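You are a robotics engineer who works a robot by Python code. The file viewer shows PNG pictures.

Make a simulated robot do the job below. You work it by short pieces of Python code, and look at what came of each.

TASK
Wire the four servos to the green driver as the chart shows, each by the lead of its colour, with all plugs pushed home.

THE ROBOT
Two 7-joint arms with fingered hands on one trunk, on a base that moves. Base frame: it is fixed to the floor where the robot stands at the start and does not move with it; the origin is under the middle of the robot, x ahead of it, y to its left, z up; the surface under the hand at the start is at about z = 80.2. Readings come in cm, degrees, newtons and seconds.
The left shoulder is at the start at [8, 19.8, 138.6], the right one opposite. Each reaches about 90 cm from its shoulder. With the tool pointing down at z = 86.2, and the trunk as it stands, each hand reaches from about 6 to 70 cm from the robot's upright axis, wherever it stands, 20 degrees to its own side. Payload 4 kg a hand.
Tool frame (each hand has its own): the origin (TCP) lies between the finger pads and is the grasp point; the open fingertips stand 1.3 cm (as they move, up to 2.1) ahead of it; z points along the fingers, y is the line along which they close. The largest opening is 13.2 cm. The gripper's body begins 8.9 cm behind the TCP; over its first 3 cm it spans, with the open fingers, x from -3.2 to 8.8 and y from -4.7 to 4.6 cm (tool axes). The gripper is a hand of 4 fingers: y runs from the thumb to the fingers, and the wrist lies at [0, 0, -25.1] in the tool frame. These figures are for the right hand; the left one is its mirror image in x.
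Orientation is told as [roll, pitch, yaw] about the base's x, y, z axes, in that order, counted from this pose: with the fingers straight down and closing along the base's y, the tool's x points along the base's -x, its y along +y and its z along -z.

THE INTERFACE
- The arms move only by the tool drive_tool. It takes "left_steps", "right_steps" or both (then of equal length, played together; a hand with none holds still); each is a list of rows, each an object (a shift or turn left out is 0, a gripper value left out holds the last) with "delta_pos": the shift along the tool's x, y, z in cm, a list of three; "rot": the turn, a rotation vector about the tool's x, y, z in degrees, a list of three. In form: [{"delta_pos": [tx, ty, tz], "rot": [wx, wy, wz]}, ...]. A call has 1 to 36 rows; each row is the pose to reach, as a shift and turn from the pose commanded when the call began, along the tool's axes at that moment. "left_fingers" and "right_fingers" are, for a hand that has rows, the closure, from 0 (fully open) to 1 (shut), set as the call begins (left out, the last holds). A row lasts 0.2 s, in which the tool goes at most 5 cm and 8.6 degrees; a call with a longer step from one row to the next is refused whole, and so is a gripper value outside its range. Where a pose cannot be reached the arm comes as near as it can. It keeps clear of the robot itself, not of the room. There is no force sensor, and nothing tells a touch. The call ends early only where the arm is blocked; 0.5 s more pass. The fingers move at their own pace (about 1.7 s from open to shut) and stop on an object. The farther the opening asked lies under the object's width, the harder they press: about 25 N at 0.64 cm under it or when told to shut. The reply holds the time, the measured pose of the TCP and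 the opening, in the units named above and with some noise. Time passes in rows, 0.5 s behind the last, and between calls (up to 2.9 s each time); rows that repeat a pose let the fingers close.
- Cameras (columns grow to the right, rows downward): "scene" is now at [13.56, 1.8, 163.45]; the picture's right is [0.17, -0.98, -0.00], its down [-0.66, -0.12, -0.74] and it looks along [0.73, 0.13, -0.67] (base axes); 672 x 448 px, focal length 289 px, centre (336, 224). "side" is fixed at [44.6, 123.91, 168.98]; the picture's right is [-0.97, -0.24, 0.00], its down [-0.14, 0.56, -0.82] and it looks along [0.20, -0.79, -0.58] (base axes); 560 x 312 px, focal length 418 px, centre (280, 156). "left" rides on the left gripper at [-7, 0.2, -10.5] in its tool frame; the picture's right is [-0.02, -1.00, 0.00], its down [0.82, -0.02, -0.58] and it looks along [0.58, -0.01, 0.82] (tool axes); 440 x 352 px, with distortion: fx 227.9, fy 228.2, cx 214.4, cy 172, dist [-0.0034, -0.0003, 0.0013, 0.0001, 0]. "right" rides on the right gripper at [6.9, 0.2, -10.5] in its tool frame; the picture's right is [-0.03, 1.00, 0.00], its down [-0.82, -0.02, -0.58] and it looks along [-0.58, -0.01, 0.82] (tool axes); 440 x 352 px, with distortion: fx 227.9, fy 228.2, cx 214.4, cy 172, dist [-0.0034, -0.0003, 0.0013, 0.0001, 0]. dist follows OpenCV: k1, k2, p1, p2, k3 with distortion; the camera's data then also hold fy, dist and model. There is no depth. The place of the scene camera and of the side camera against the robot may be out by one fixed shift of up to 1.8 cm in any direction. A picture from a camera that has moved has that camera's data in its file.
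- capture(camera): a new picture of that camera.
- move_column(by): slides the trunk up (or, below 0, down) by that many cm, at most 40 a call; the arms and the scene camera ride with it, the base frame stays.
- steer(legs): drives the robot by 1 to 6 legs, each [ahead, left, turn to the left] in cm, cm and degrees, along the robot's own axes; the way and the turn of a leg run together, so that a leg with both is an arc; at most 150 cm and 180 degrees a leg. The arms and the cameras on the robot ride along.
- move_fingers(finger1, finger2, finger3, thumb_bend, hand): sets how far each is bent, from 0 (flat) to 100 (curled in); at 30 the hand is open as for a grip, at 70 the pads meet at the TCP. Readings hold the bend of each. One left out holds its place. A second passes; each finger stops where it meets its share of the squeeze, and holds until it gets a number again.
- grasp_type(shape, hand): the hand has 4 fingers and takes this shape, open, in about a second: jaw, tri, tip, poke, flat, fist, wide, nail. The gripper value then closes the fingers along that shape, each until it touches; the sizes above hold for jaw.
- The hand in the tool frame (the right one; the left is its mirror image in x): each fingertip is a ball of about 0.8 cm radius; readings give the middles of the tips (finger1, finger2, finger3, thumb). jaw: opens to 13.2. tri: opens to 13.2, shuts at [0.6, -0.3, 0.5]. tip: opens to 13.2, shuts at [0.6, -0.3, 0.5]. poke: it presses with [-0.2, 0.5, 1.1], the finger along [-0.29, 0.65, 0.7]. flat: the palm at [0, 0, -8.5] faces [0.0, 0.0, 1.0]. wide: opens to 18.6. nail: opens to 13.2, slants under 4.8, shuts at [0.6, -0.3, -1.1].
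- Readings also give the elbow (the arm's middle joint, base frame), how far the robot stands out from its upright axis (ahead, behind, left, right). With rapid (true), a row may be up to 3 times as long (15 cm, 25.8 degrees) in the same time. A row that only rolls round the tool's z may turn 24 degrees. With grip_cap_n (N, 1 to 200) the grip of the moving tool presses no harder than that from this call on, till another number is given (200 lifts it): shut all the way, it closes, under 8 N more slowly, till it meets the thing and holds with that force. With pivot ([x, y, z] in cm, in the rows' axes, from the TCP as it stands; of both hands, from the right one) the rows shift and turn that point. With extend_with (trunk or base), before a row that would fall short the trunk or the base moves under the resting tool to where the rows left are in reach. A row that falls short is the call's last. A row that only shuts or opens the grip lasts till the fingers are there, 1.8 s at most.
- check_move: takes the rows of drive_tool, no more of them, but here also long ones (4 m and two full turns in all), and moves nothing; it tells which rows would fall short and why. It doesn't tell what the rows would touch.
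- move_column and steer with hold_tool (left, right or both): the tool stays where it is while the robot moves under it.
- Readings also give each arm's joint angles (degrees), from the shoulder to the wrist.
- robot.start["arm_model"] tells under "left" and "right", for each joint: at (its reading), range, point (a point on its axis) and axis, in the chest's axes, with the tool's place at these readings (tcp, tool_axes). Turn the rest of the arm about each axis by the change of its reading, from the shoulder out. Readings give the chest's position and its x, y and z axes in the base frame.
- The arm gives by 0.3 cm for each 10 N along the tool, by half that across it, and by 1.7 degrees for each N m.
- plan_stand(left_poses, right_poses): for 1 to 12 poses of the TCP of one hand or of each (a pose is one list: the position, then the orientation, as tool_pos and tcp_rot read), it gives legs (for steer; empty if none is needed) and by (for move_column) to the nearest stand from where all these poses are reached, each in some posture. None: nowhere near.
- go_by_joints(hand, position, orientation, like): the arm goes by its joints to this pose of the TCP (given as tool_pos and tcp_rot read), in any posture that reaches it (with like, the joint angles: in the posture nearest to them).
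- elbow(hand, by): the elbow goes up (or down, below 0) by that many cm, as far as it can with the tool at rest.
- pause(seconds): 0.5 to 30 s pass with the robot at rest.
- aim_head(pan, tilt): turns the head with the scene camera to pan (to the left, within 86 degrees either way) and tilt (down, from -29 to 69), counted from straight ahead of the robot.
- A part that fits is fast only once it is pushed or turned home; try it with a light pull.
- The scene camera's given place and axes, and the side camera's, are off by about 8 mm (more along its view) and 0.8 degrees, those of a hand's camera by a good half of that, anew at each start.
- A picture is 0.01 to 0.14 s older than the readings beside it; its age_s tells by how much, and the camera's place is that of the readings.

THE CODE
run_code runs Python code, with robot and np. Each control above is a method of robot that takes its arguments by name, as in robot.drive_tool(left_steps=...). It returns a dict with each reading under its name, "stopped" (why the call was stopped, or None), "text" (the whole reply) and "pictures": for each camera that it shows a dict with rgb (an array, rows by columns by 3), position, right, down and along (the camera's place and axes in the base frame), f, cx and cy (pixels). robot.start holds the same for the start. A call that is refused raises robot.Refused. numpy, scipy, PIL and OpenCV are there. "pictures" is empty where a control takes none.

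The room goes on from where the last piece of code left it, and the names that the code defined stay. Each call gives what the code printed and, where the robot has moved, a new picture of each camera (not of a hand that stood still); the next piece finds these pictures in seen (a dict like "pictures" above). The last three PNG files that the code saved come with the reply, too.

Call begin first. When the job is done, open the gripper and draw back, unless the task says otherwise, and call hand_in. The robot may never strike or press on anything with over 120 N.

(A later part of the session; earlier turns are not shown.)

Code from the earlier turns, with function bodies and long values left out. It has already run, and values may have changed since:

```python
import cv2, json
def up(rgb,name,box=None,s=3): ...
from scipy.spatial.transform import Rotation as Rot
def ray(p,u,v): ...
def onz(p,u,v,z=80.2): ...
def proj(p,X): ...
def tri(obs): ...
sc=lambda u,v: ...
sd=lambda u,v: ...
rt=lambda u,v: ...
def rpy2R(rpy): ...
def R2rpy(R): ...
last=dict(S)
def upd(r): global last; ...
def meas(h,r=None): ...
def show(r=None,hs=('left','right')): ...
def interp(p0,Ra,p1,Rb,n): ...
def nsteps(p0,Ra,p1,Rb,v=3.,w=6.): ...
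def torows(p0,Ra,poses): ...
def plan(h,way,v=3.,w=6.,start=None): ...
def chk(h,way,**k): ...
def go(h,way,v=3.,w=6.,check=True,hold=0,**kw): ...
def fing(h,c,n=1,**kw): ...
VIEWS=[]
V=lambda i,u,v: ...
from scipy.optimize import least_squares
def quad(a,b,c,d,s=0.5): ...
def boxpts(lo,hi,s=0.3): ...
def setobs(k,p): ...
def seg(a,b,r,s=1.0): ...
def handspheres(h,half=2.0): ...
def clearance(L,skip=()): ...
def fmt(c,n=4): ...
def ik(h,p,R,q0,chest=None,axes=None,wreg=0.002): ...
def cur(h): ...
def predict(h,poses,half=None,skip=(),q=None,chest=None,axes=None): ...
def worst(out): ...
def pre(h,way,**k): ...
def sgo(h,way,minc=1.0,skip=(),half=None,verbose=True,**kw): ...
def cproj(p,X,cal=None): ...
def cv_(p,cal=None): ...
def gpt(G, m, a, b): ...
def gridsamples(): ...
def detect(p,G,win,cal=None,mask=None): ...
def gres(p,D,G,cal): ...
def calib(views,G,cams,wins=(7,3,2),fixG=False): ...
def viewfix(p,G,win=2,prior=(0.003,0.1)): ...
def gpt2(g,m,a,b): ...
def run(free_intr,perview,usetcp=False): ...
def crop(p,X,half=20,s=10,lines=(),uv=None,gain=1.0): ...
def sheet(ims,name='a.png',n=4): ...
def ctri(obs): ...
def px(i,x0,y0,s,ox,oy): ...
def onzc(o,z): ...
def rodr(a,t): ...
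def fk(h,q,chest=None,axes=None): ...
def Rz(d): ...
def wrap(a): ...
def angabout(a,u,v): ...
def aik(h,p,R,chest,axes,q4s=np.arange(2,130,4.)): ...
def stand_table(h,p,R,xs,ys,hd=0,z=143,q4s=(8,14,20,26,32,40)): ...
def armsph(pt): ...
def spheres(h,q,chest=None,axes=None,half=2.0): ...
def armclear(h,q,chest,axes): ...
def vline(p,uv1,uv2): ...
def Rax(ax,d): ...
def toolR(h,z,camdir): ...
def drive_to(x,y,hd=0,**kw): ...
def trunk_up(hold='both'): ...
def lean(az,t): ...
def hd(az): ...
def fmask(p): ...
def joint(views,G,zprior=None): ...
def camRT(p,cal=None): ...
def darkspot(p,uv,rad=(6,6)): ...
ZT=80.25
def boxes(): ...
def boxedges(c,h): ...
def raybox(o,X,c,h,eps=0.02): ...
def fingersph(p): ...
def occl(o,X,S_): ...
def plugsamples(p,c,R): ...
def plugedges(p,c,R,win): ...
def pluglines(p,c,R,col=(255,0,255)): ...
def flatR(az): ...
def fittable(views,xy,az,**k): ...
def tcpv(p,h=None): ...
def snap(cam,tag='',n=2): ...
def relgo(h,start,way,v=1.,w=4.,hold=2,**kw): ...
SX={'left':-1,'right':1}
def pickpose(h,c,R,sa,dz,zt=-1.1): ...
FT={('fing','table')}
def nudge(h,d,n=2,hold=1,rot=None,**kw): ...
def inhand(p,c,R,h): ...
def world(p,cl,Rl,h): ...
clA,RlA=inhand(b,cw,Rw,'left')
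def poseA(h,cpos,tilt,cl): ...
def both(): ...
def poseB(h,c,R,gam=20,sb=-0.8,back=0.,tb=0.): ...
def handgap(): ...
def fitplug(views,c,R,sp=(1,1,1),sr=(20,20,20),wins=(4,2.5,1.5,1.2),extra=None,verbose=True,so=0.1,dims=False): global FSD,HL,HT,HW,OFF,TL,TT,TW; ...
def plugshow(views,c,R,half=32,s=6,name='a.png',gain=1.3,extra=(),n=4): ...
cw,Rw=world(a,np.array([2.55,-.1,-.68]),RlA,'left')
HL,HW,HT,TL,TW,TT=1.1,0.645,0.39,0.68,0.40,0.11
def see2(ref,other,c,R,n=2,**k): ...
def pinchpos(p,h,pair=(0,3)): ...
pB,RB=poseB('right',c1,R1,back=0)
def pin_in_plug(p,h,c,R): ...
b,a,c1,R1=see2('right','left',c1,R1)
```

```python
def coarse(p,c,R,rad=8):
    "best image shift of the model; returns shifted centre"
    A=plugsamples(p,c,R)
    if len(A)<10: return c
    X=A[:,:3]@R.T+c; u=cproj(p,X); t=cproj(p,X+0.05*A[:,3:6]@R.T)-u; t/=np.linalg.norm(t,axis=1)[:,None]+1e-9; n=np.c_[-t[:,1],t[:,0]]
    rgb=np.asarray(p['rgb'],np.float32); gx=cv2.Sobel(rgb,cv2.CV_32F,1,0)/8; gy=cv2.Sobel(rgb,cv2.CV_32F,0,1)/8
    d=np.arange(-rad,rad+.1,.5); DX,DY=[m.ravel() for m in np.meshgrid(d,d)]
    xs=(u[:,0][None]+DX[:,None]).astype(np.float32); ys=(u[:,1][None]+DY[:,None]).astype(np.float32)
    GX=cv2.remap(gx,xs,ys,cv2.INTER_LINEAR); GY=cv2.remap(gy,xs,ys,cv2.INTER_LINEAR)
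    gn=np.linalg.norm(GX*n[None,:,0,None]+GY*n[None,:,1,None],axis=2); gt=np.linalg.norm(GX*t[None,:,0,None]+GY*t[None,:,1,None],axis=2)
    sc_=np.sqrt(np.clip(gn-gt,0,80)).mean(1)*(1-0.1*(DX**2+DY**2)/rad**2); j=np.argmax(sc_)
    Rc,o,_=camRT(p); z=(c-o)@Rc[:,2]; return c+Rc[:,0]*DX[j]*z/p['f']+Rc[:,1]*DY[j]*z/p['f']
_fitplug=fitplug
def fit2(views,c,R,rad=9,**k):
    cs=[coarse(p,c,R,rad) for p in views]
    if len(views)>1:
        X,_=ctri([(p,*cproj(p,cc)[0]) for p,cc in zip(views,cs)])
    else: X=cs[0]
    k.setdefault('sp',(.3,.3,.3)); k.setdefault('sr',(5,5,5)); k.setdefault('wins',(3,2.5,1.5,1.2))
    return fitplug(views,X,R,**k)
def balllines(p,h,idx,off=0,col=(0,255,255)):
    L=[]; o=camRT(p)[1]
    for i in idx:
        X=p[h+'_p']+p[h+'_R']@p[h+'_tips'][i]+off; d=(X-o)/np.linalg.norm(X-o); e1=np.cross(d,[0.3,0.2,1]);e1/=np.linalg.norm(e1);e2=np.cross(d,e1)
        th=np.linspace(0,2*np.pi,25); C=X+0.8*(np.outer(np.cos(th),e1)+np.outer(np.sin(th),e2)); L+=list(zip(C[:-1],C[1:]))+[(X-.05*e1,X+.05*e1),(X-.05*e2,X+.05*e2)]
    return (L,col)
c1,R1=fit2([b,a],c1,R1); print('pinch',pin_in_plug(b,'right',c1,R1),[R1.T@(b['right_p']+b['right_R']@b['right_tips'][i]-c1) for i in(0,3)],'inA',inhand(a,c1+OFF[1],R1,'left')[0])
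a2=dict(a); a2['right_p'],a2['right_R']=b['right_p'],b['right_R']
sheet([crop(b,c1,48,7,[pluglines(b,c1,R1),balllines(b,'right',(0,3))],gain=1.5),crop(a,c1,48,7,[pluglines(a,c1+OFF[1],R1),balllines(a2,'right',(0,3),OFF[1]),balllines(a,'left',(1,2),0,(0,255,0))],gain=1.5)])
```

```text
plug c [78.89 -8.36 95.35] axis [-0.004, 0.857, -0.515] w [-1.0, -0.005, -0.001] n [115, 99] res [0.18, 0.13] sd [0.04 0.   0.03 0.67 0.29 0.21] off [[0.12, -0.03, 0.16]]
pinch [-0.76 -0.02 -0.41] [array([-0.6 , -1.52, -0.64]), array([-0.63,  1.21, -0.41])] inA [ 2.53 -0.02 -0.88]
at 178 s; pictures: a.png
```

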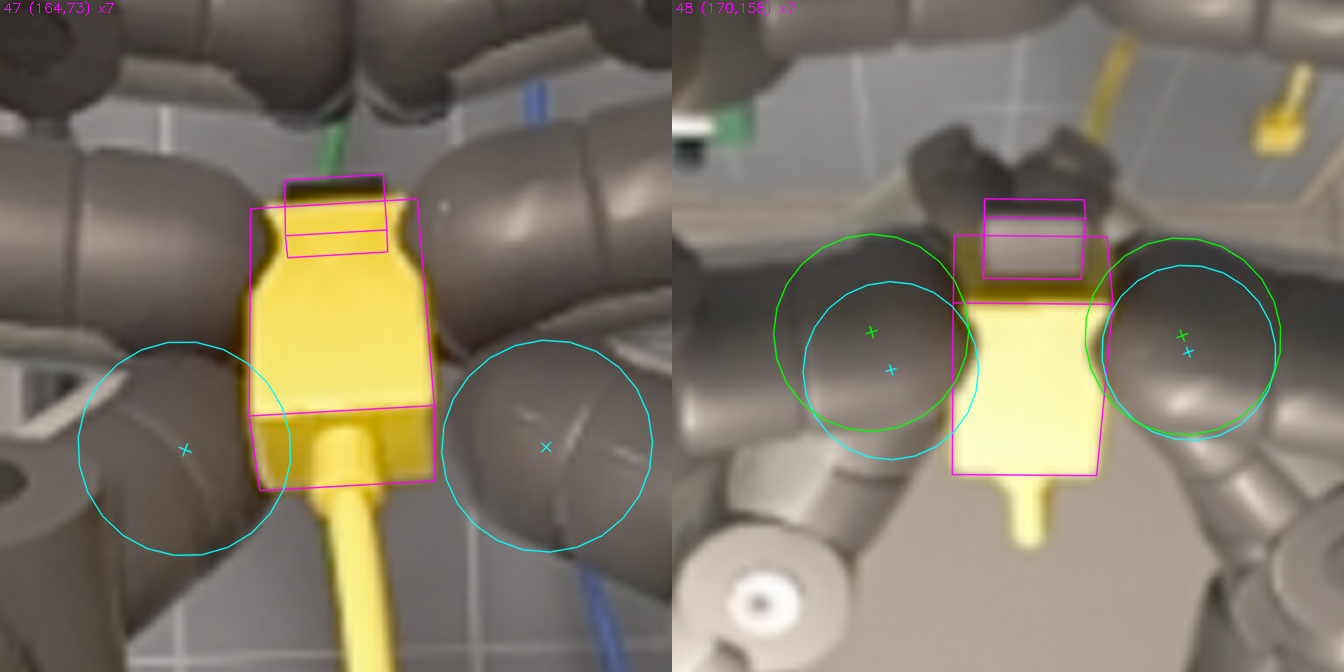

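```python
fing('right',0.78); nudge('right',-R1[:,0]*1.0,n=2,hold=2); print(last['left_fingertips'],last['right_fingertips'])
b=snap('right','',3); a=snap('left','',3); c1,R1=fit2([b,a],c1-[0,.3,.4],R1,rad=12); print('pinch',pin_in_plug(b,'right',c1,R1),'inA',inhand(a,c1+OFF[1],R1,'left')[0])
def tipsheet(p,h,half=80,s=5): 
    X=p[h+'_p']+p[h+'_R']@p[h+'_tips'].mean(0); return crop(p,X,half,s,[balllines(p,h,range(4))],gain=1.6)
sheet([tipsheet(b,'right'),tipsheet(VIEWS[21],'left')])
```

```text
[[-1.77, 0.5, -1.09], [1.78, 1.36, -1.04], [1.82, -1.25, -1.16], [-1.81, -0.72, -1.08]] [[1.79, 2.2, 0.49], [-1.74, 2.19, 0.64], [-1.74, -2.39, 0.6], [1.79, -2.22, 0.61]]
plug c [78.82 -8.88 94.88] axis [0.007, 0.867, -0.499] w [-1.0, 0.004, -0.006] n [117, 112] res [0.17, 0.11] sd [0.04 0.01 0.04 0.58 0.31 0.21] off [[0.23, -0.04, 0.04]]
pinch [-1.45 -0.12  0.54] inA [ 2.56 -0.07 -0.67]
at 181 s; pictures: scene, right, left, side, a.png
```

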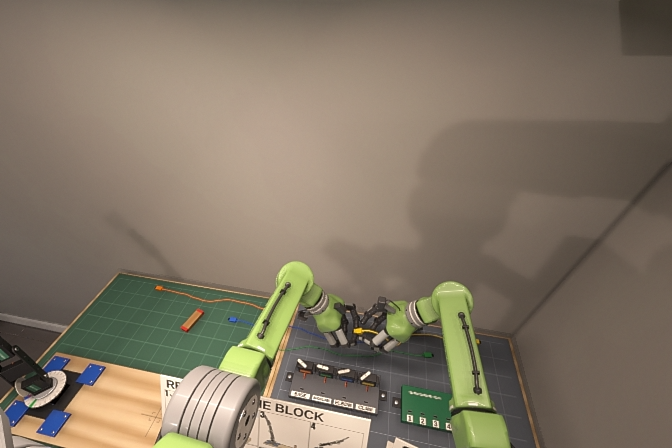

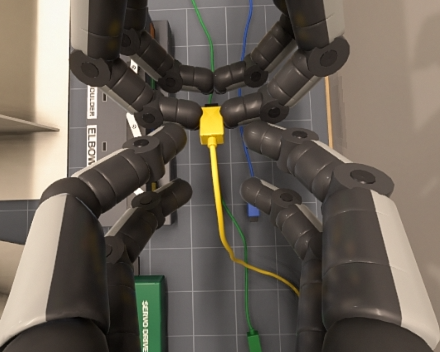

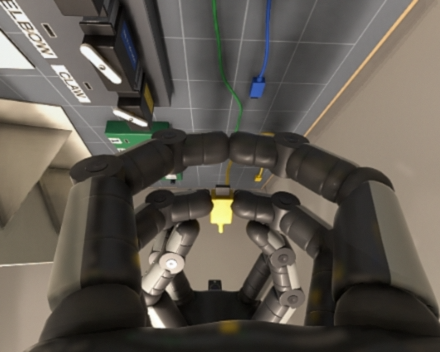

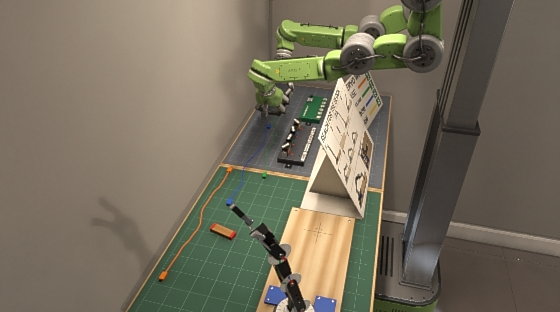

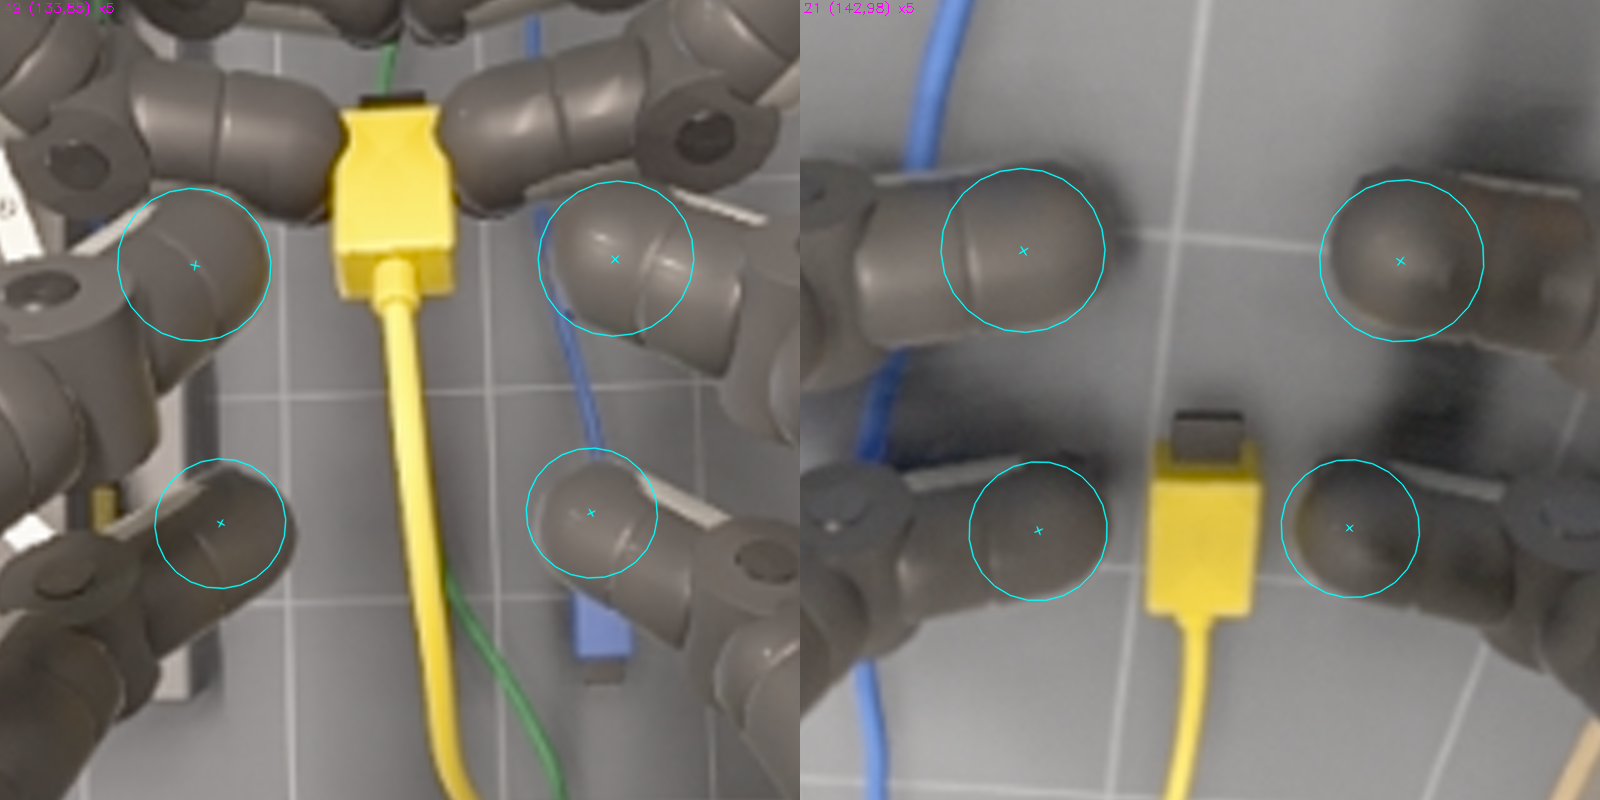

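```python
nudge('right',-R1[:,0]*1.5,n=2,hold=2)
def meas_rel(prev):
    b=snap('right','',1); VIEWS.pop(); cl,Rl=prev; c,R=world(b,cl,Rl,'right'); c=coarse(b,c,R,8); c,R=fitplug([b],c,R,sp=(.3,.3,.3),sr=(.5,.5,.5),wins=(2,1.2),verbose=False)
    return inhand(b,c,R,'right'),cproj(b,c)[0]
b=snap('right','',2); a=snap('left','',2); c1,R1=fit2([b,a],c1,R1); st=inhand(b,c1,R1,'right')
st,u0=meas_rel(st); Rc,o,_=camRT(b); sc_=((c1-o)@Rc[:,2])/228
cum=np.zeros(2)
for name,d in [('wait',(0,0))]*2+[('x',(.1,0))]*3+[('x',(-.1,0))]*4+[('wait',(0,0))]+[('y',(0,.1))]*3+[('y',(0,-.1))]*4+[('wait',(0,0))]:
    if name=='wait': upd(robot.pause(seconds=1.0))
    else: nudge('right',Rc[:,0]*d[0]+Rc[:,1]*d[1],n=1,hold=1)
    cum+=d; st,u=meas_rel(st); print(name,cum,(-(u-u0)*sc_).round(3).tolist(),last['right_tool_pos'],last['chest position'])
```

```text
plug c [78.94 -8.72 94.88] axis [0.009, 0.87, -0.493] w [-1.0, 0.005, -0.011] n [110, 113] res [0.22, 0.14] sd [0.05 0.01 0.04 0.64 0.31 0.25] off [[0.11, -0.09, 0.09]]
wait [0. 0.] [0.004, -0.007] [78.78, -12.7, 96.24] [28.33, -10.03, 143.04]
wait [0. 0.] [0.005, -0.006] [78.78, -12.7, 96.24] [28.33, -10.03, 143.04]
x [0.1 0. ] [0.121, -0.031] [78.82, -12.77, 96.32] [28.33, -10.03, 143.04]
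x [0.2 0. ] [0.109, -0.027] [78.81, -12.77, 96.32] [28.33, -10.03, 143.04]
x [0.3 0. ] [0.263, -0.027] [79.05, -12.69, 96.21] [28.34, -10.03, 143.04]
x [0.2 0. ] [0.255, -0.076] [78.97, -12.62, 96.2] [28.33, -10.03, 143.04]
x [0.1 0. ] [0.191, -0.062] [78.89, -12.78, 96.17] [28.33, -10.03, 143.04]
x [0. 0.] [0.091, 0.008] [78.76, -12.84, 96.08] [28.34, -10.03, 143.04]
x [-0.1  0. ] [-0.047, 0.057] [78.68, -12.8, 96.2] [28.33, -10.03, 143.04]
wait [-0.1  0. ] [-0.042, 0.047] [78.69, -12.79, 96.2] [28.33, -10.03, 143.04]
y [-0.1  0.1] [-0.043, 0.047] [78.69, -12.79, 96.2] [28.33, -10.03, 143.04]
y [-0.1  0.2] [-0.006, 0.195] [78.65, -12.98, 96.03] [28.33, -10.03, 143.04]
y [-0.1  0.3] [-0.04, 0.295] [78.7, -13.18, 96.07] [28.33, -10.04, 143.04]
y [-0.1  0.2] [-0.041, 0.205] [78.77, -13.01, 96.12] [28.33, -10.03, 143.04]
y [-0.1  0.1] [0.062, 0.117] [78.6, -12.93, 96.04] [28.33, -10.03, 143.04]
y [-0.1  0. ] [0.047, 0.061] [78.67, -12.78, 96.0] [28.32, -10.03, 143.04]
y [-0.1 -0.1] [0.038, -0.036] [78.69, -12.68, 96.17] [28.33, -10.03, 143.04]
wait [-0.1 -0.1] [0.037, -0.031] [78.68, -12.68, 96.16] [28.33, -10.03, 143.04]
at 193 s; pictures: scene, right, side
```

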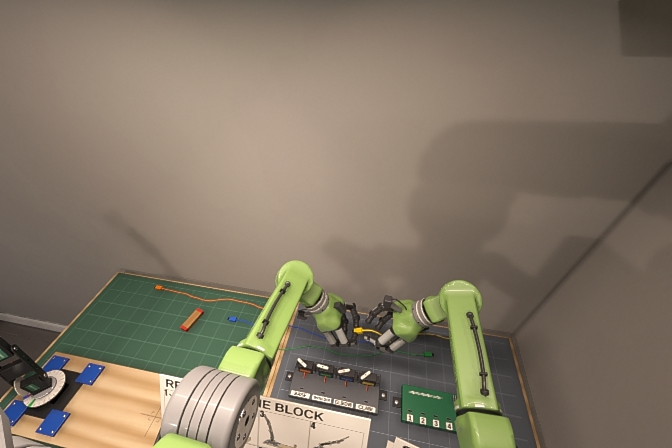

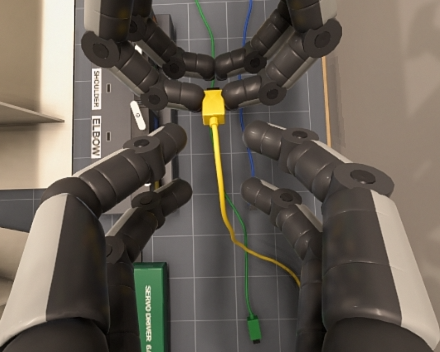

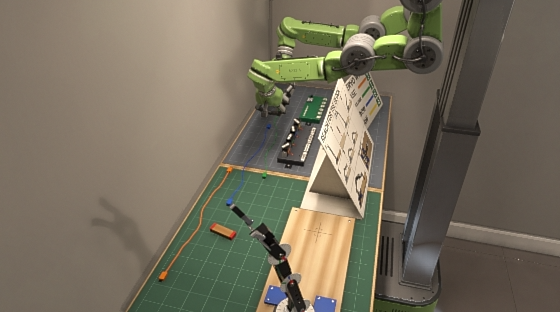

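```python
def look2(B,A,c,R,n=2,rad=10,**k):
    b=snap(B,'',n); a=snap(A,'',n); c,R=fit2([b,a],c,R,rad=rad,verbose=False,**k); return b,a,c,R
def pinB(b,h,c,R):
    sg=np.sign(R[2,2]); v=R.T@(b[h+'_p']+b[h+'_R']@np.array([1.8*SX[h],0.05 if h=='right' else -0.05,.55])-c); return v*[1,sg,sg]
def upR(R): return R if R[2,2]>0 else R@np.diag([1,-1,-1.])
fing('right',0.85); print(last['right_fingertips'])
b,a,c1,R1=look2('right','left',c1,R1); R1=upR(R1)
pB,RB=poseB('right',c1,R1,gam=30,sb=-0.88,back=0.9,tb=-0.15); relgo('right',tcpv(b),[(pB,RB)],v=0.6,w=3)
goal=np.array([-0.9,0,-0.1])
for it,fr in enumerate((0.6,0.8,0.8,0.7,0.7)):
    b,a,c1,R1=look2('right','left',c1,R1); v=pinB(b,'right',c1,R1); e=goal-v
    print('pinch',v,'plug',c1+OFF[1],'inA',inhand(a,c1+OFF[1],R1,'left')[0],last['left_fingertips'][1:3])
    if abs(e[0])<0.07 and abs(e[1])<0.12 and abs(e[2])<0.08: break
    nudge('right',R1@e*fr,n=1,hold=2)
plugshow([b,a],c1,R1,half=48,s=4,extra=[balllines(b,'right',(0,3))])
```

```text
[[1.81, 1.74, 0.53], [-1.83, 1.65, 0.35], [-1.8, -1.76, 0.48], [1.73, -1.7, 0.53]]
pinch [-1.69  0.18 -0.14] plug [79.05 -8.81 94.96] inA [ 2.49 -0.06 -0.75] [[1.78, 1.36, -1.04], [1.82, -1.25, -1.16]]
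pinch [-1.2   0.05 -0.14] plug [79.06 -8.88 94.94] inA [ 2.55 -0.07 -0.69] [[1.78, 1.36, -1.04], [1.82, -1.25, -1.16]]
pinch [-1.   -0.02 -0.08] plug [79.06 -8.85 94.94] inA [ 2.52 -0.06 -0.72] [[1.78, 1.36, -1.04], [1.82, -1.25, -1.16]]
pinch [-0.93 -0.11 -0.1 ] plug [79.05 -8.82 94.96] inA [ 2.5  -0.06 -0.73] [[1.78, 1.36, -1.04], [1.82, -1.25, -1.16]]
at 198 s; pictures: scene, right, side, a.png
```

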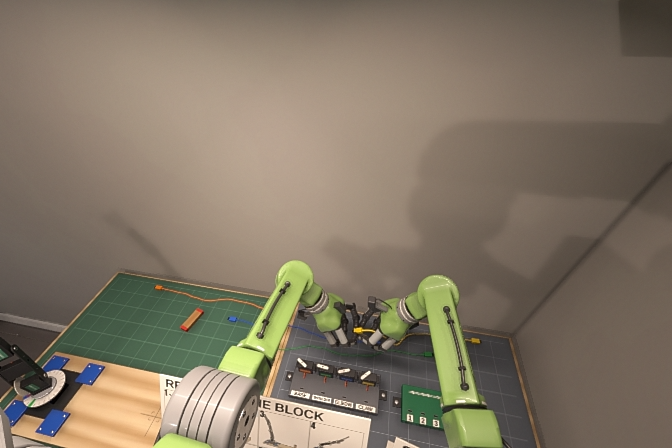

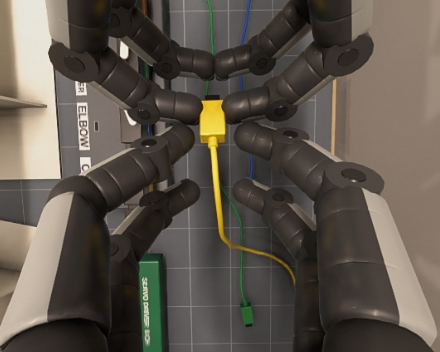

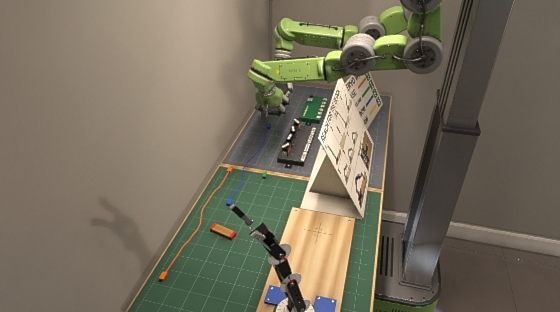

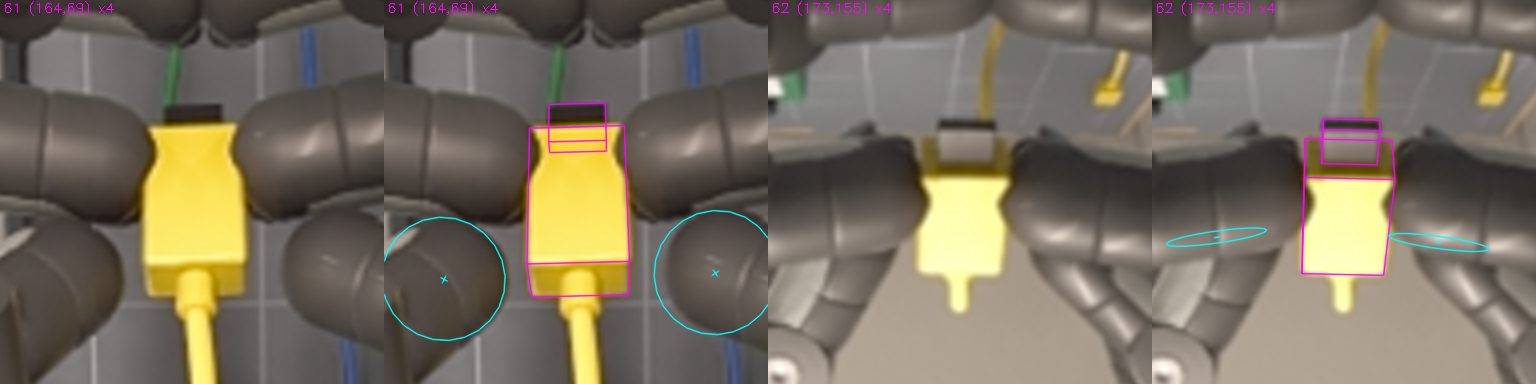

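```python
nudge('right',R1@np.array([0.09,0.08,0.0]),n=1,hold=2)
b,a,c1,R1=look2('right','left',c1,R1); print('pinch',pinB(b,'right',c1,R1),'plug',c1+OFF[1])
fing('right',1.0,grip_cap_n=8); upd(robot.pause(seconds=1.0)); print(last['right_fingertips'],last['left_fingertips'])
b,a,c1,R1=look2('right','left',c1,R1); print('pinch',pinB(b,'right',c1,R1),[R1.T@(b['right_p']+b['right_R']@b['right_tips'][i]-c1) for i in(0,3)],'plug',c1+OFF[1],'inA',inhand(a,c1+OFF[1],R1,'left')[0])
plugshow([b],c1,R1,half=48,s=6,extra=[balllines(b,'right',(0,3))])
```

```text
pinch [-0.87 -0.   -0.14] plug [79.04 -8.78 94.96]
[[1.79, 1.36, 0.67], [-1.82, 0.55, 0.56], [-1.75, -0.5, 0.46], [1.83, -1.33, 0.51]] [[-1.77, 0.5, -1.09], [1.81, 1.4, -1.09], [1.86, -1.07, -1.17], [-1.81, -0.72, -1.08]]
pinch [-0.92 -0.09 -0.19] [array([-0.96, -1.4 , -0.26]), array([-0.8 ,  1.29, -0.14])] plug [78.76 -8.71 94.99] inA [ 2.5  -0.04 -0.8 ]
at 202 s; pictures: scene, right, side, a.png
```

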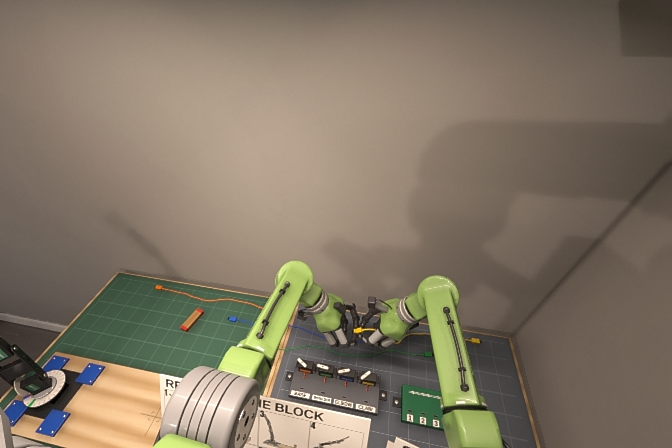

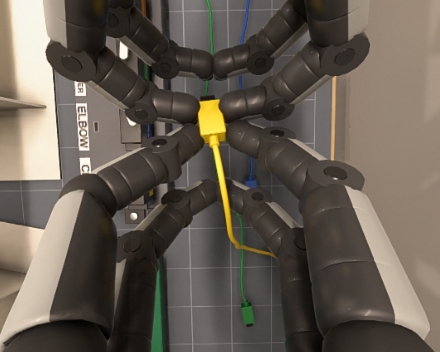

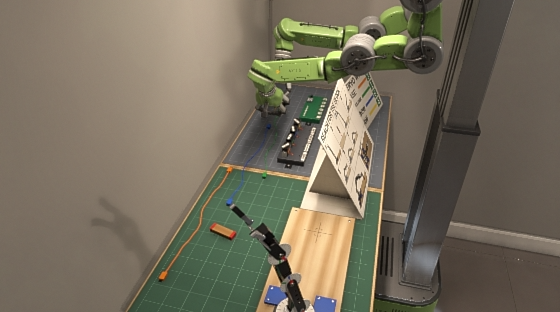

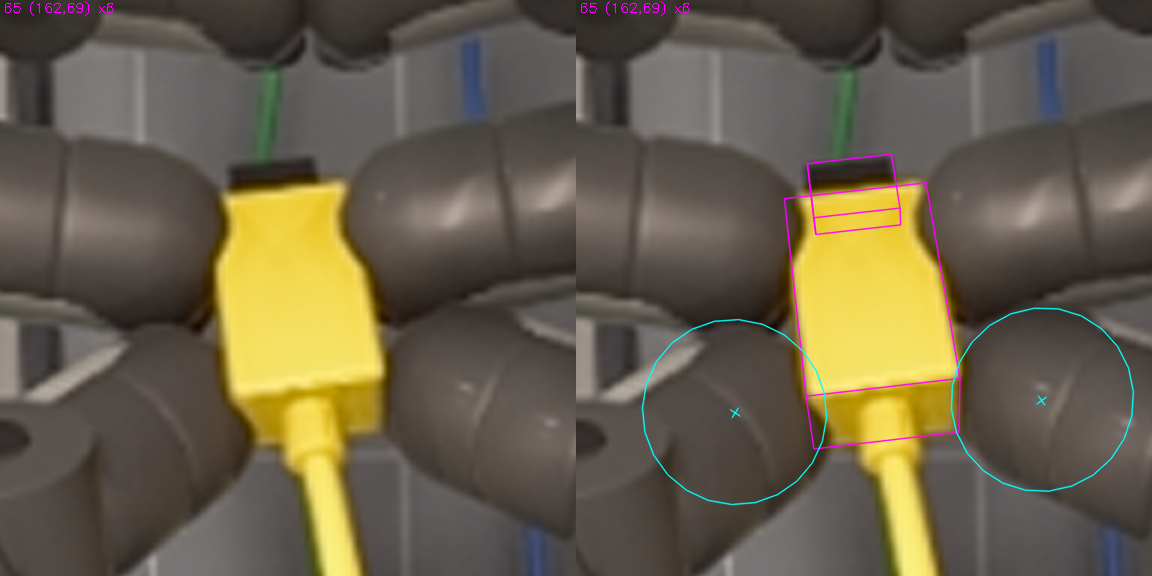

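```python
fing('left',0.72); upd(robot.pause(seconds=0.7)); print(last['right_fingertips'],last['left_fingertips'])
b,a,c1,R1=look2('right','left',c1,R1,sr=(10,15,10)); print('pinch',pinB(b,'right',c1,R1),[R1.T@(b['right_p']+b['right_R']@b['right_tips'][i]-c1) for i in(0,3)]); print(*inhand(b,c1,R1,'right'))
plugshow([b,a],c1,R1,half=40,s=5)
```

```text
[[1.79, 2.06, 0.84], [-1.82, 0.55, 0.56], [-1.75, -0.5, 0.46], [1.78, -0.58, 0.21]] [[-1.77, 2.54, -1.01], [1.77, 2.72, -1.09], [1.86, -2.63, -1.1], [-1.79, -2.76, -0.98]]
pinch [-0.68 -0.61 -0.91] [array([-0.62, -2.58, -1.42]), array([-0.95,  0.02, -0.7 ])]
[ 2.7  -0.81  0.9 ] [[ 0.29 -0.23  0.93]
 [-0.1  -0.97 -0.21]
 [ 0.95 -0.04 -0.3 ]]
at 204 s; pictures: scene, right, left, side, a.png
```

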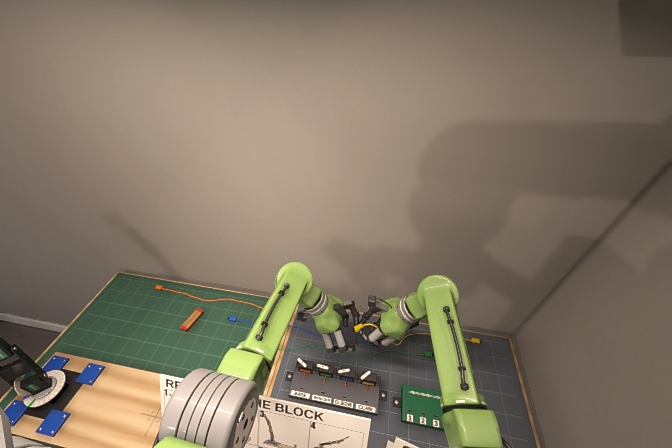

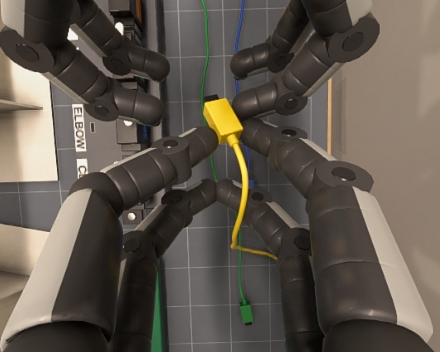

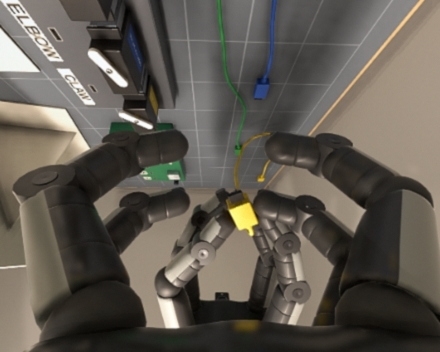

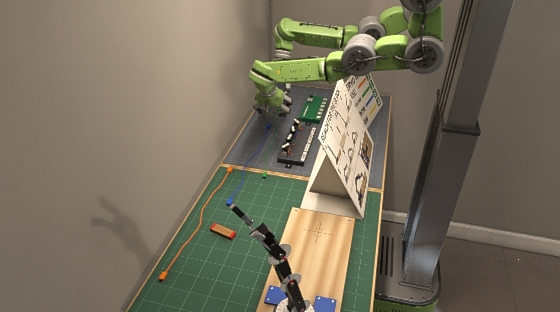

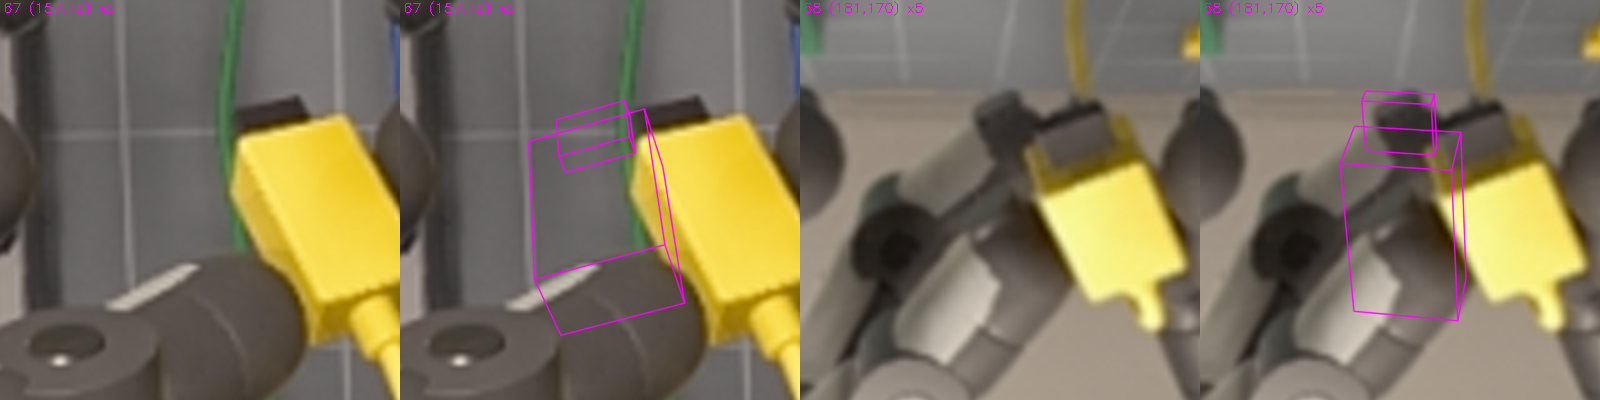

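```python
upd(robot.pause(seconds=1)); print(last['right_fingertips'],last['right_bend'],last['right_opening'])
fing('right',0.94,grip_cap_n=200); print(last['right_fingertips'],last['right_bend'],last['right_opening'])
upd(robot.pause(seconds=1)); print(last['right_fingertips'],last['right_bend'],last['right_opening'])
b=snap('right'); a=snap('left')
sheet([crop(b,None,60,5,uv=np.array([215,130]),gain=1.4),crop(a,None,60,5,uv=np.array([225,210]),gain=1.4)])
```

```text
[[1.79, 2.09, 0.94], [-1.82, 0.55, 0.56], [-1.75, -0.5, 0.46], [1.81, -0.42, 0.19]] [61.0, 71.0, 71.0, 69.0] 0.26
[[1.83, 2.53, 0.93], [-1.81, 1.13, 0.47], [-1.86, -1.15, 0.46], [1.77, -1.07, 0.42]] [58.0, 68.0, 68.0, 68.0] 0.9
[[1.83, 1.57, 0.79], [-1.81, 1.13, 0.47], [-1.86, -1.15, 0.46], [1.77, -1.07, 0.42]] [65.0, 68.0, 68.0, 68.0] 0.78
at 207 s; pictures: scene, right, side, a.png
```

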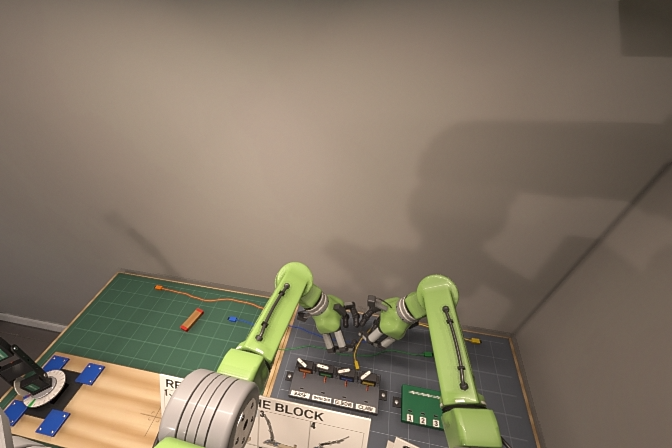

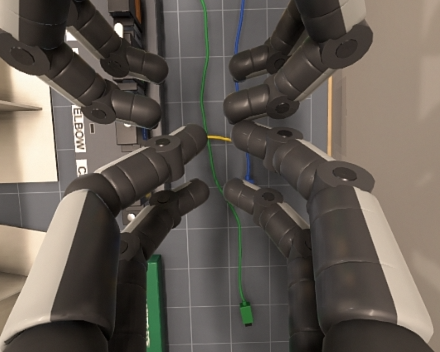

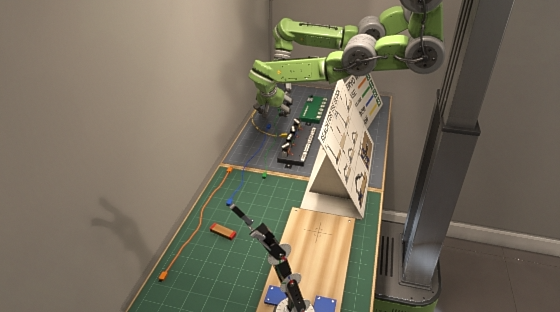

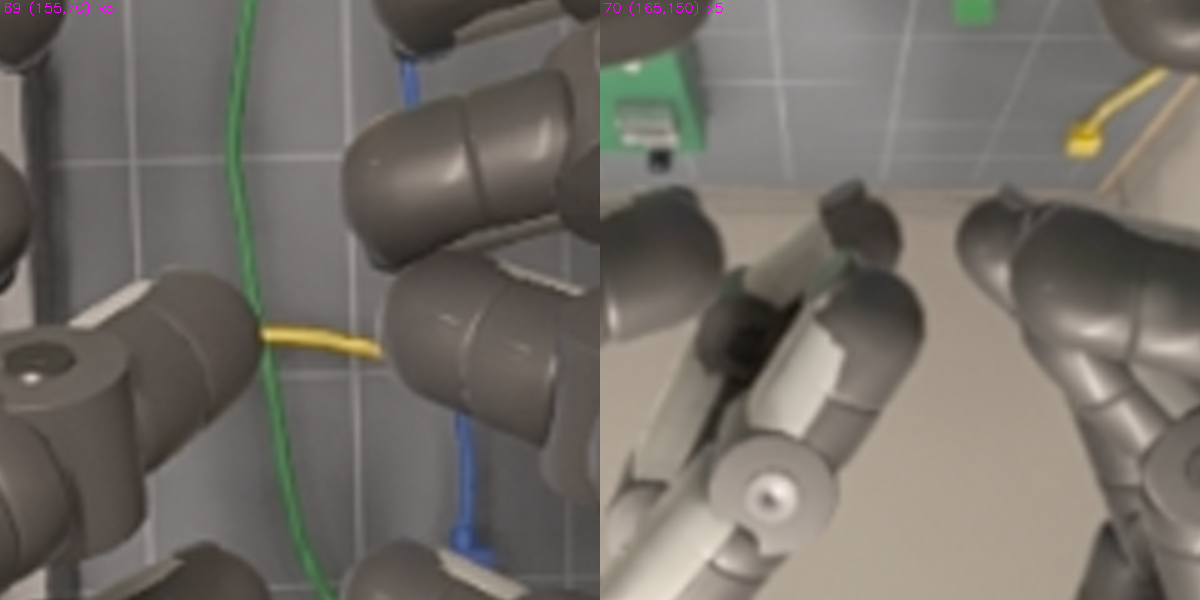

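```python
fing('right',0.7); nudge('right',-R1[:,0]*4+np.array([0,0,1]),n=3)
fing('right',0.0)
sgo('left',[([79,4,103],toolR('left',lean(90,15),hd(90)))])
sgo('right',[([76,-20,102],toolR('right',lean(-90,20),hd(90))),([74,-14,97],toolR('right',lean(-90,25),hd(90)))],hold=2); both()
b=snap('right','',2); up(b['rgb'],'a.png',None,2.5)
up(robot.capture(camera='scene')['pictures']['scene']['rgb'],'b.png',(260,260,520,440),4)
```

```text
left [ 79.13   4.01 103.11] [ 0.2 15.1 89.8] q [   1.  -17.   91.   28.   61. -128. -132.] pred [   1.  -17.   95.   20.   56. -120. -138.] z 141.62 | fing-wall 8.4, neck-wall 9.5, body-wall 9.6
right [ 73.61 -13.67  97.06] [ -0.1  24.9 -89.9] q [  -8.  -27.   74.   54.   65. -119.   52.] pred [  -8.  -26.   73.   53.   65. -119.   52.] z 141.66 | fing-servo 9.5, upper-chart2 9.5, fore-chart2 9.9
left [   1.  -17.   91.   28.   61. -128. -132.] z 141.66 fing-wall 8.4, neck-wall 9.5, body-wall 9.6
right [  -8.  -27.   74.   54.   65. -119.   52.] z 141.66 fing-servo 9.5, upper-chart2 9.5, fore-chart2 9.9
at 215 s; pictures: scene, right, left, side, a.png, b.png
```

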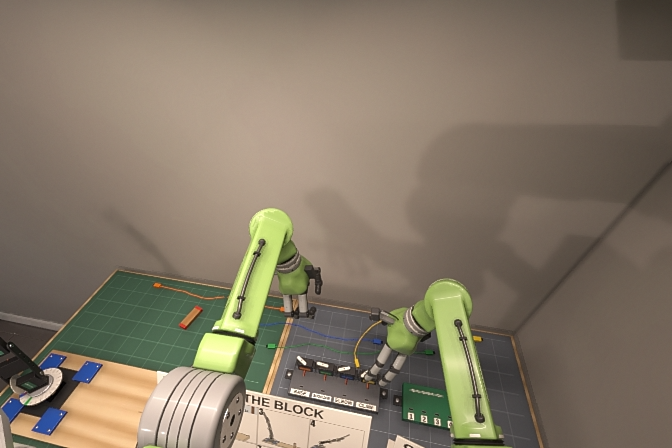

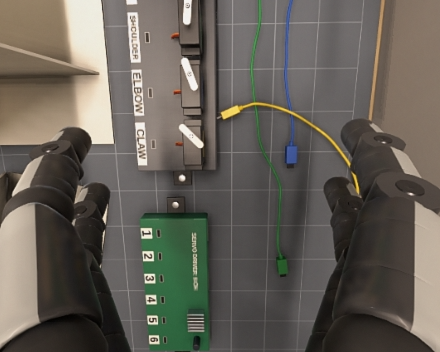

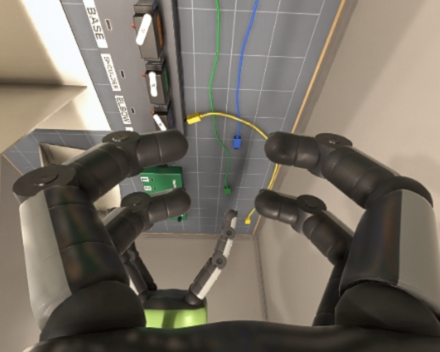

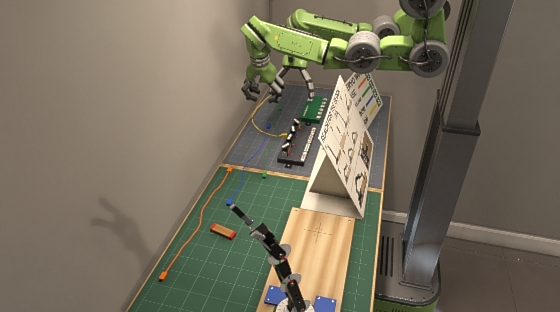

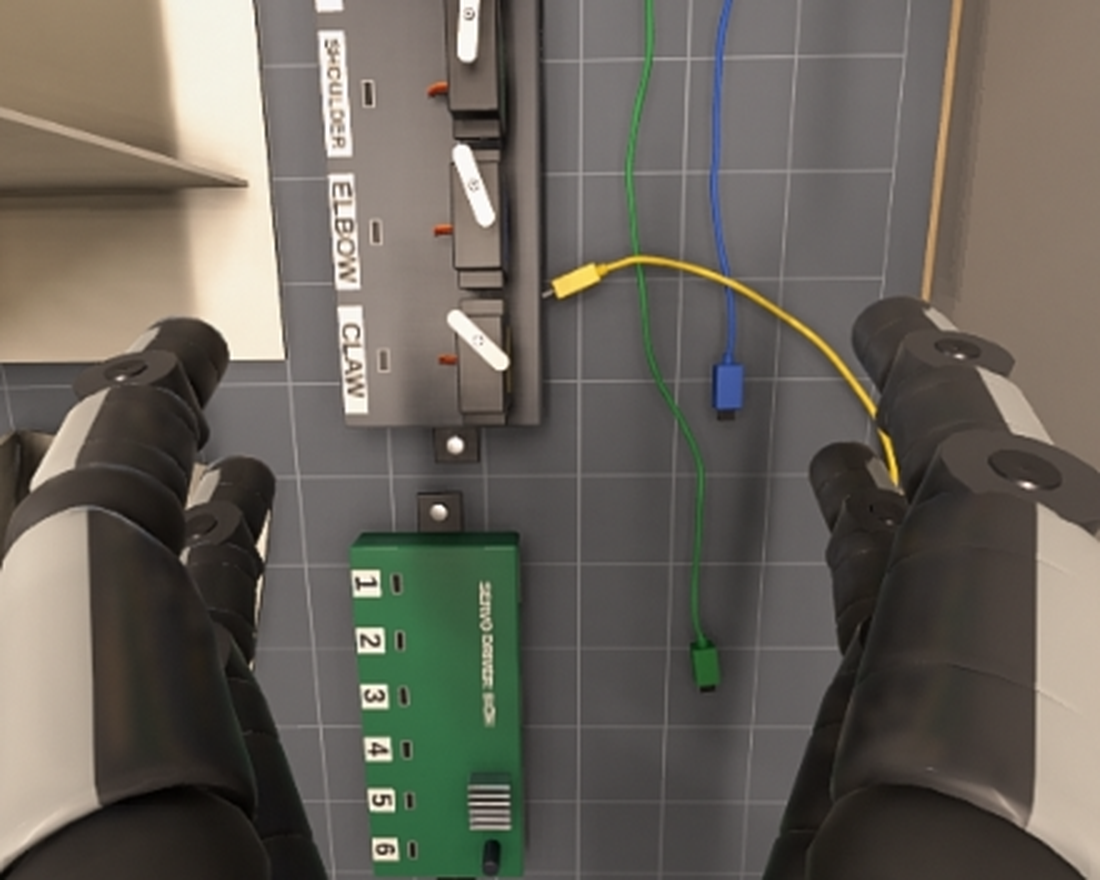

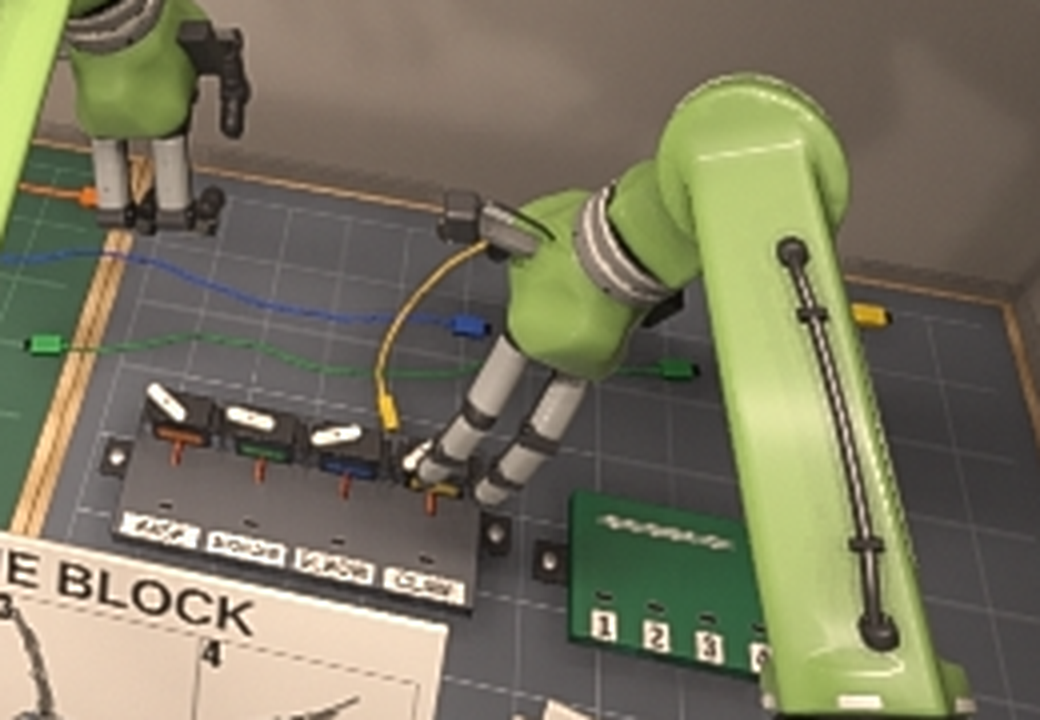

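```python
def uprightR(az): a=hd(az); w=np.array([0,0,1.]); return np.stack([a,w,np.cross(a,w)],1)
a=snap('left','',2); b=VIEWS[-2]
X=onz(cv_(b),576/2.5,281/2.5,81.2); cY,RY=fit2([b,a],[X[0],X[1],ZT+HW],uprightR(-155),sp=(.3,.05,.3),sr=(10,10,5)); plugshow([b,a],cY,RY,half=24,s=8)
SV={}
for k,X in (('BASE',[66.4,4.45,82.3]),('SH',[66.3,-1.35,82.3]),('EL',[66.22,-7.15,82.3]),('CL',[66.14,-12.95,82.3])):
    obs=[]
    for p in [VIEWS[i] for i in (5,6,8,9,11)]+[b]:
        u=cproj(p,np.array(X))[0]
        if 8<u[0]<430 and 8<u[1]<344 and fmask(p)[int(u[1]),int(u[0])]:
            d=darkspot(p,u,(5,5))
            if d is not None and np.linalg.norm(d-u)<2.5: obs.append((p,*d))
    SV[k],e=ctri(obs); print(k,SV[k],e)
B_=lambda u,v:(b,(u+.5)/2.5-.5,(v+.5)/2.5-.5)
for n,o,z in (('blockBR',B_(540,424),82.3),('blockFR',B_(346,426),82.3),('servoC front',B_(457,385),85.7),('servoC back',B_(503,385),85.7),('hornC tip',B_(455,317),86.6),('hornE tip',B_(460,152),86.6),('stub',B_(438,360),82.6)): print(n,onzc(o,z))
```

```text
plug c [75.33 -9.57 80.43] axis [-0.927, -0.373, -0.028] w [-0.045, 0.037, 0.998] n [69, 54] res [0.06, 0.3] sd [0.01 0.05 0.01 0.97 0.71 1.42] off [[0.01, 0.02, -0.01]]
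BASE [66.46  4.47 82.49] [[-0.1, 0.2], [0.1, -0.0], [0.2, -0.0]]
SH [66.24 -1.42 82.25] [[0.3, 0.1], [0.5, 0.1], [-0.3, -0.5], [0.4, -0.5]]
EL [66.18 -7.26 82.32] [[0.4, 0.2], [0.5, 0.2], [-0.2, -0.6], [0.6, -0.4]]
CL [ 66.13 -13.02  82.43] [[-0.0, 0.2], [0.9, 0.4], [0.5, -1.2]]
blockBR [ 73.45 -16.39  82.3 ]
blockFR [ 63.98 -16.28  82.3 ]
servoC front [ 70.05 -14.06  85.7 ]
servoC back [ 71.98 -14.1   85.7 ]
hornC tip [ 70.24 -11.27  86.6 ]
hornE tip [70.74 -5.2  86.6 ]
stub [ 68.72 -13.18  82.6 ]
at 215 s; pictures: a.png
```

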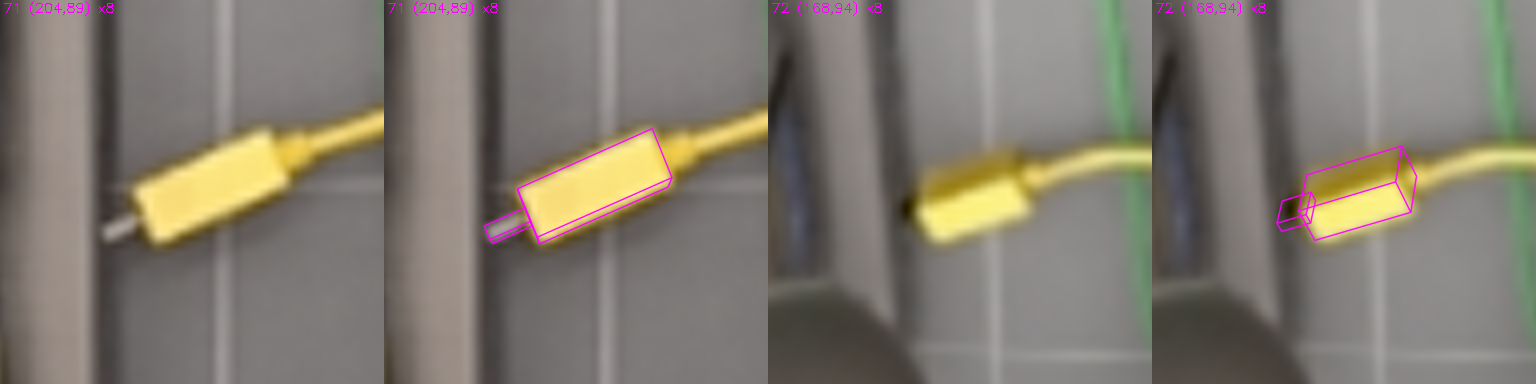

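```python
def blockpts(lo,hi,piv,s=0.25):
    p=boxpts(lo,hi,s); return (p-piv)@Rz(-0.82).T+piv
pv=np.array([66.1,-13,0])
SVP=[blockpts((64.0,-16.3,80.2),(73.5,7.7,82.38),pv)]
for k in range(4):
    y=-13.05+5.82*k; SVP+=[blockpts((70.05,y-2.75,82.3),(72.1,y+2.75,84.7),pv),blockpts((70.05,y-2.0,84.7),(72.1,y+2.0,85.9),pv),blockpts((69.9,y-0.7,86.2),(72.4,y+2.6,86.8),pv)]
setobs('servo',np.vstack(SVP))
pv=np.array([66.0,-24.26,0])
setobs('driver',np.vstack([blockpts((63.5,-42.6,80.2),(72.6,-22.1,82.45),pv),blockpts((69.3,-38.6,82.4),(71.7,-35.9,83.5),pv),blockpts((69.9,-41.2,82.4),(71.2,-39.9,83.8),pv)]))
cY,RY=fitplug([b],[75.3,-9.6,ZT+HW],uprightR(-158),sp=(.3,.03,.3),sr=(2,10,2))
print(cproj(a,cY),coarse(a,cY,RY,8)-cY)
def tiltpick(h,c,R,sa,dz,az=None,hgt=0.85):
    a=R[:,0].copy(); a[2]=0; a/=np.linalg.norm(a)
    pin=c+a*sa; pin[2]=ZT+hgt+dz; Rt=toolR(h,[0,0,-1],a if az is None else hd(az))
    return pin-Rt@np.array([1.8*SX[h],0,0.5]),Rt
fing('right',0.84); print(last['right_shape'],last['right_fingertips'])
p,Rt=tiltpick('right',cY,RY,-0.3,0,az=-168)
pre('right',[(p+[1,0,8],Rt),(p,Rt)],skip=FT)
```

```text
plug c [75.32 -9.59 80.89] axis [-0.925, -0.378, -0.019] w [-0.028, 0.019, 0.999] n [69] res [0.13] sd [0.01 0.03 0.01 0.93 0.74 1.4 ] off []
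[[193.   119.66]] [-0.01  0.21 -0.26]
tip [[1.77, 1.7, 0.43], [-1.85, 1.81, 0.53], [-1.69, -1.7, 0.53], [1.69, -1.89, 0.48]]
pre right ikerr 0.00 q [ -27.   10.   28.   45.   31. -100.  -45.] fing-servo 0.4, upper-chart 1.7, fore-chart 2.0, upper-chart2 3.1, fore-chart2 3.5
at 218 s; pictures: scene, right, side
```

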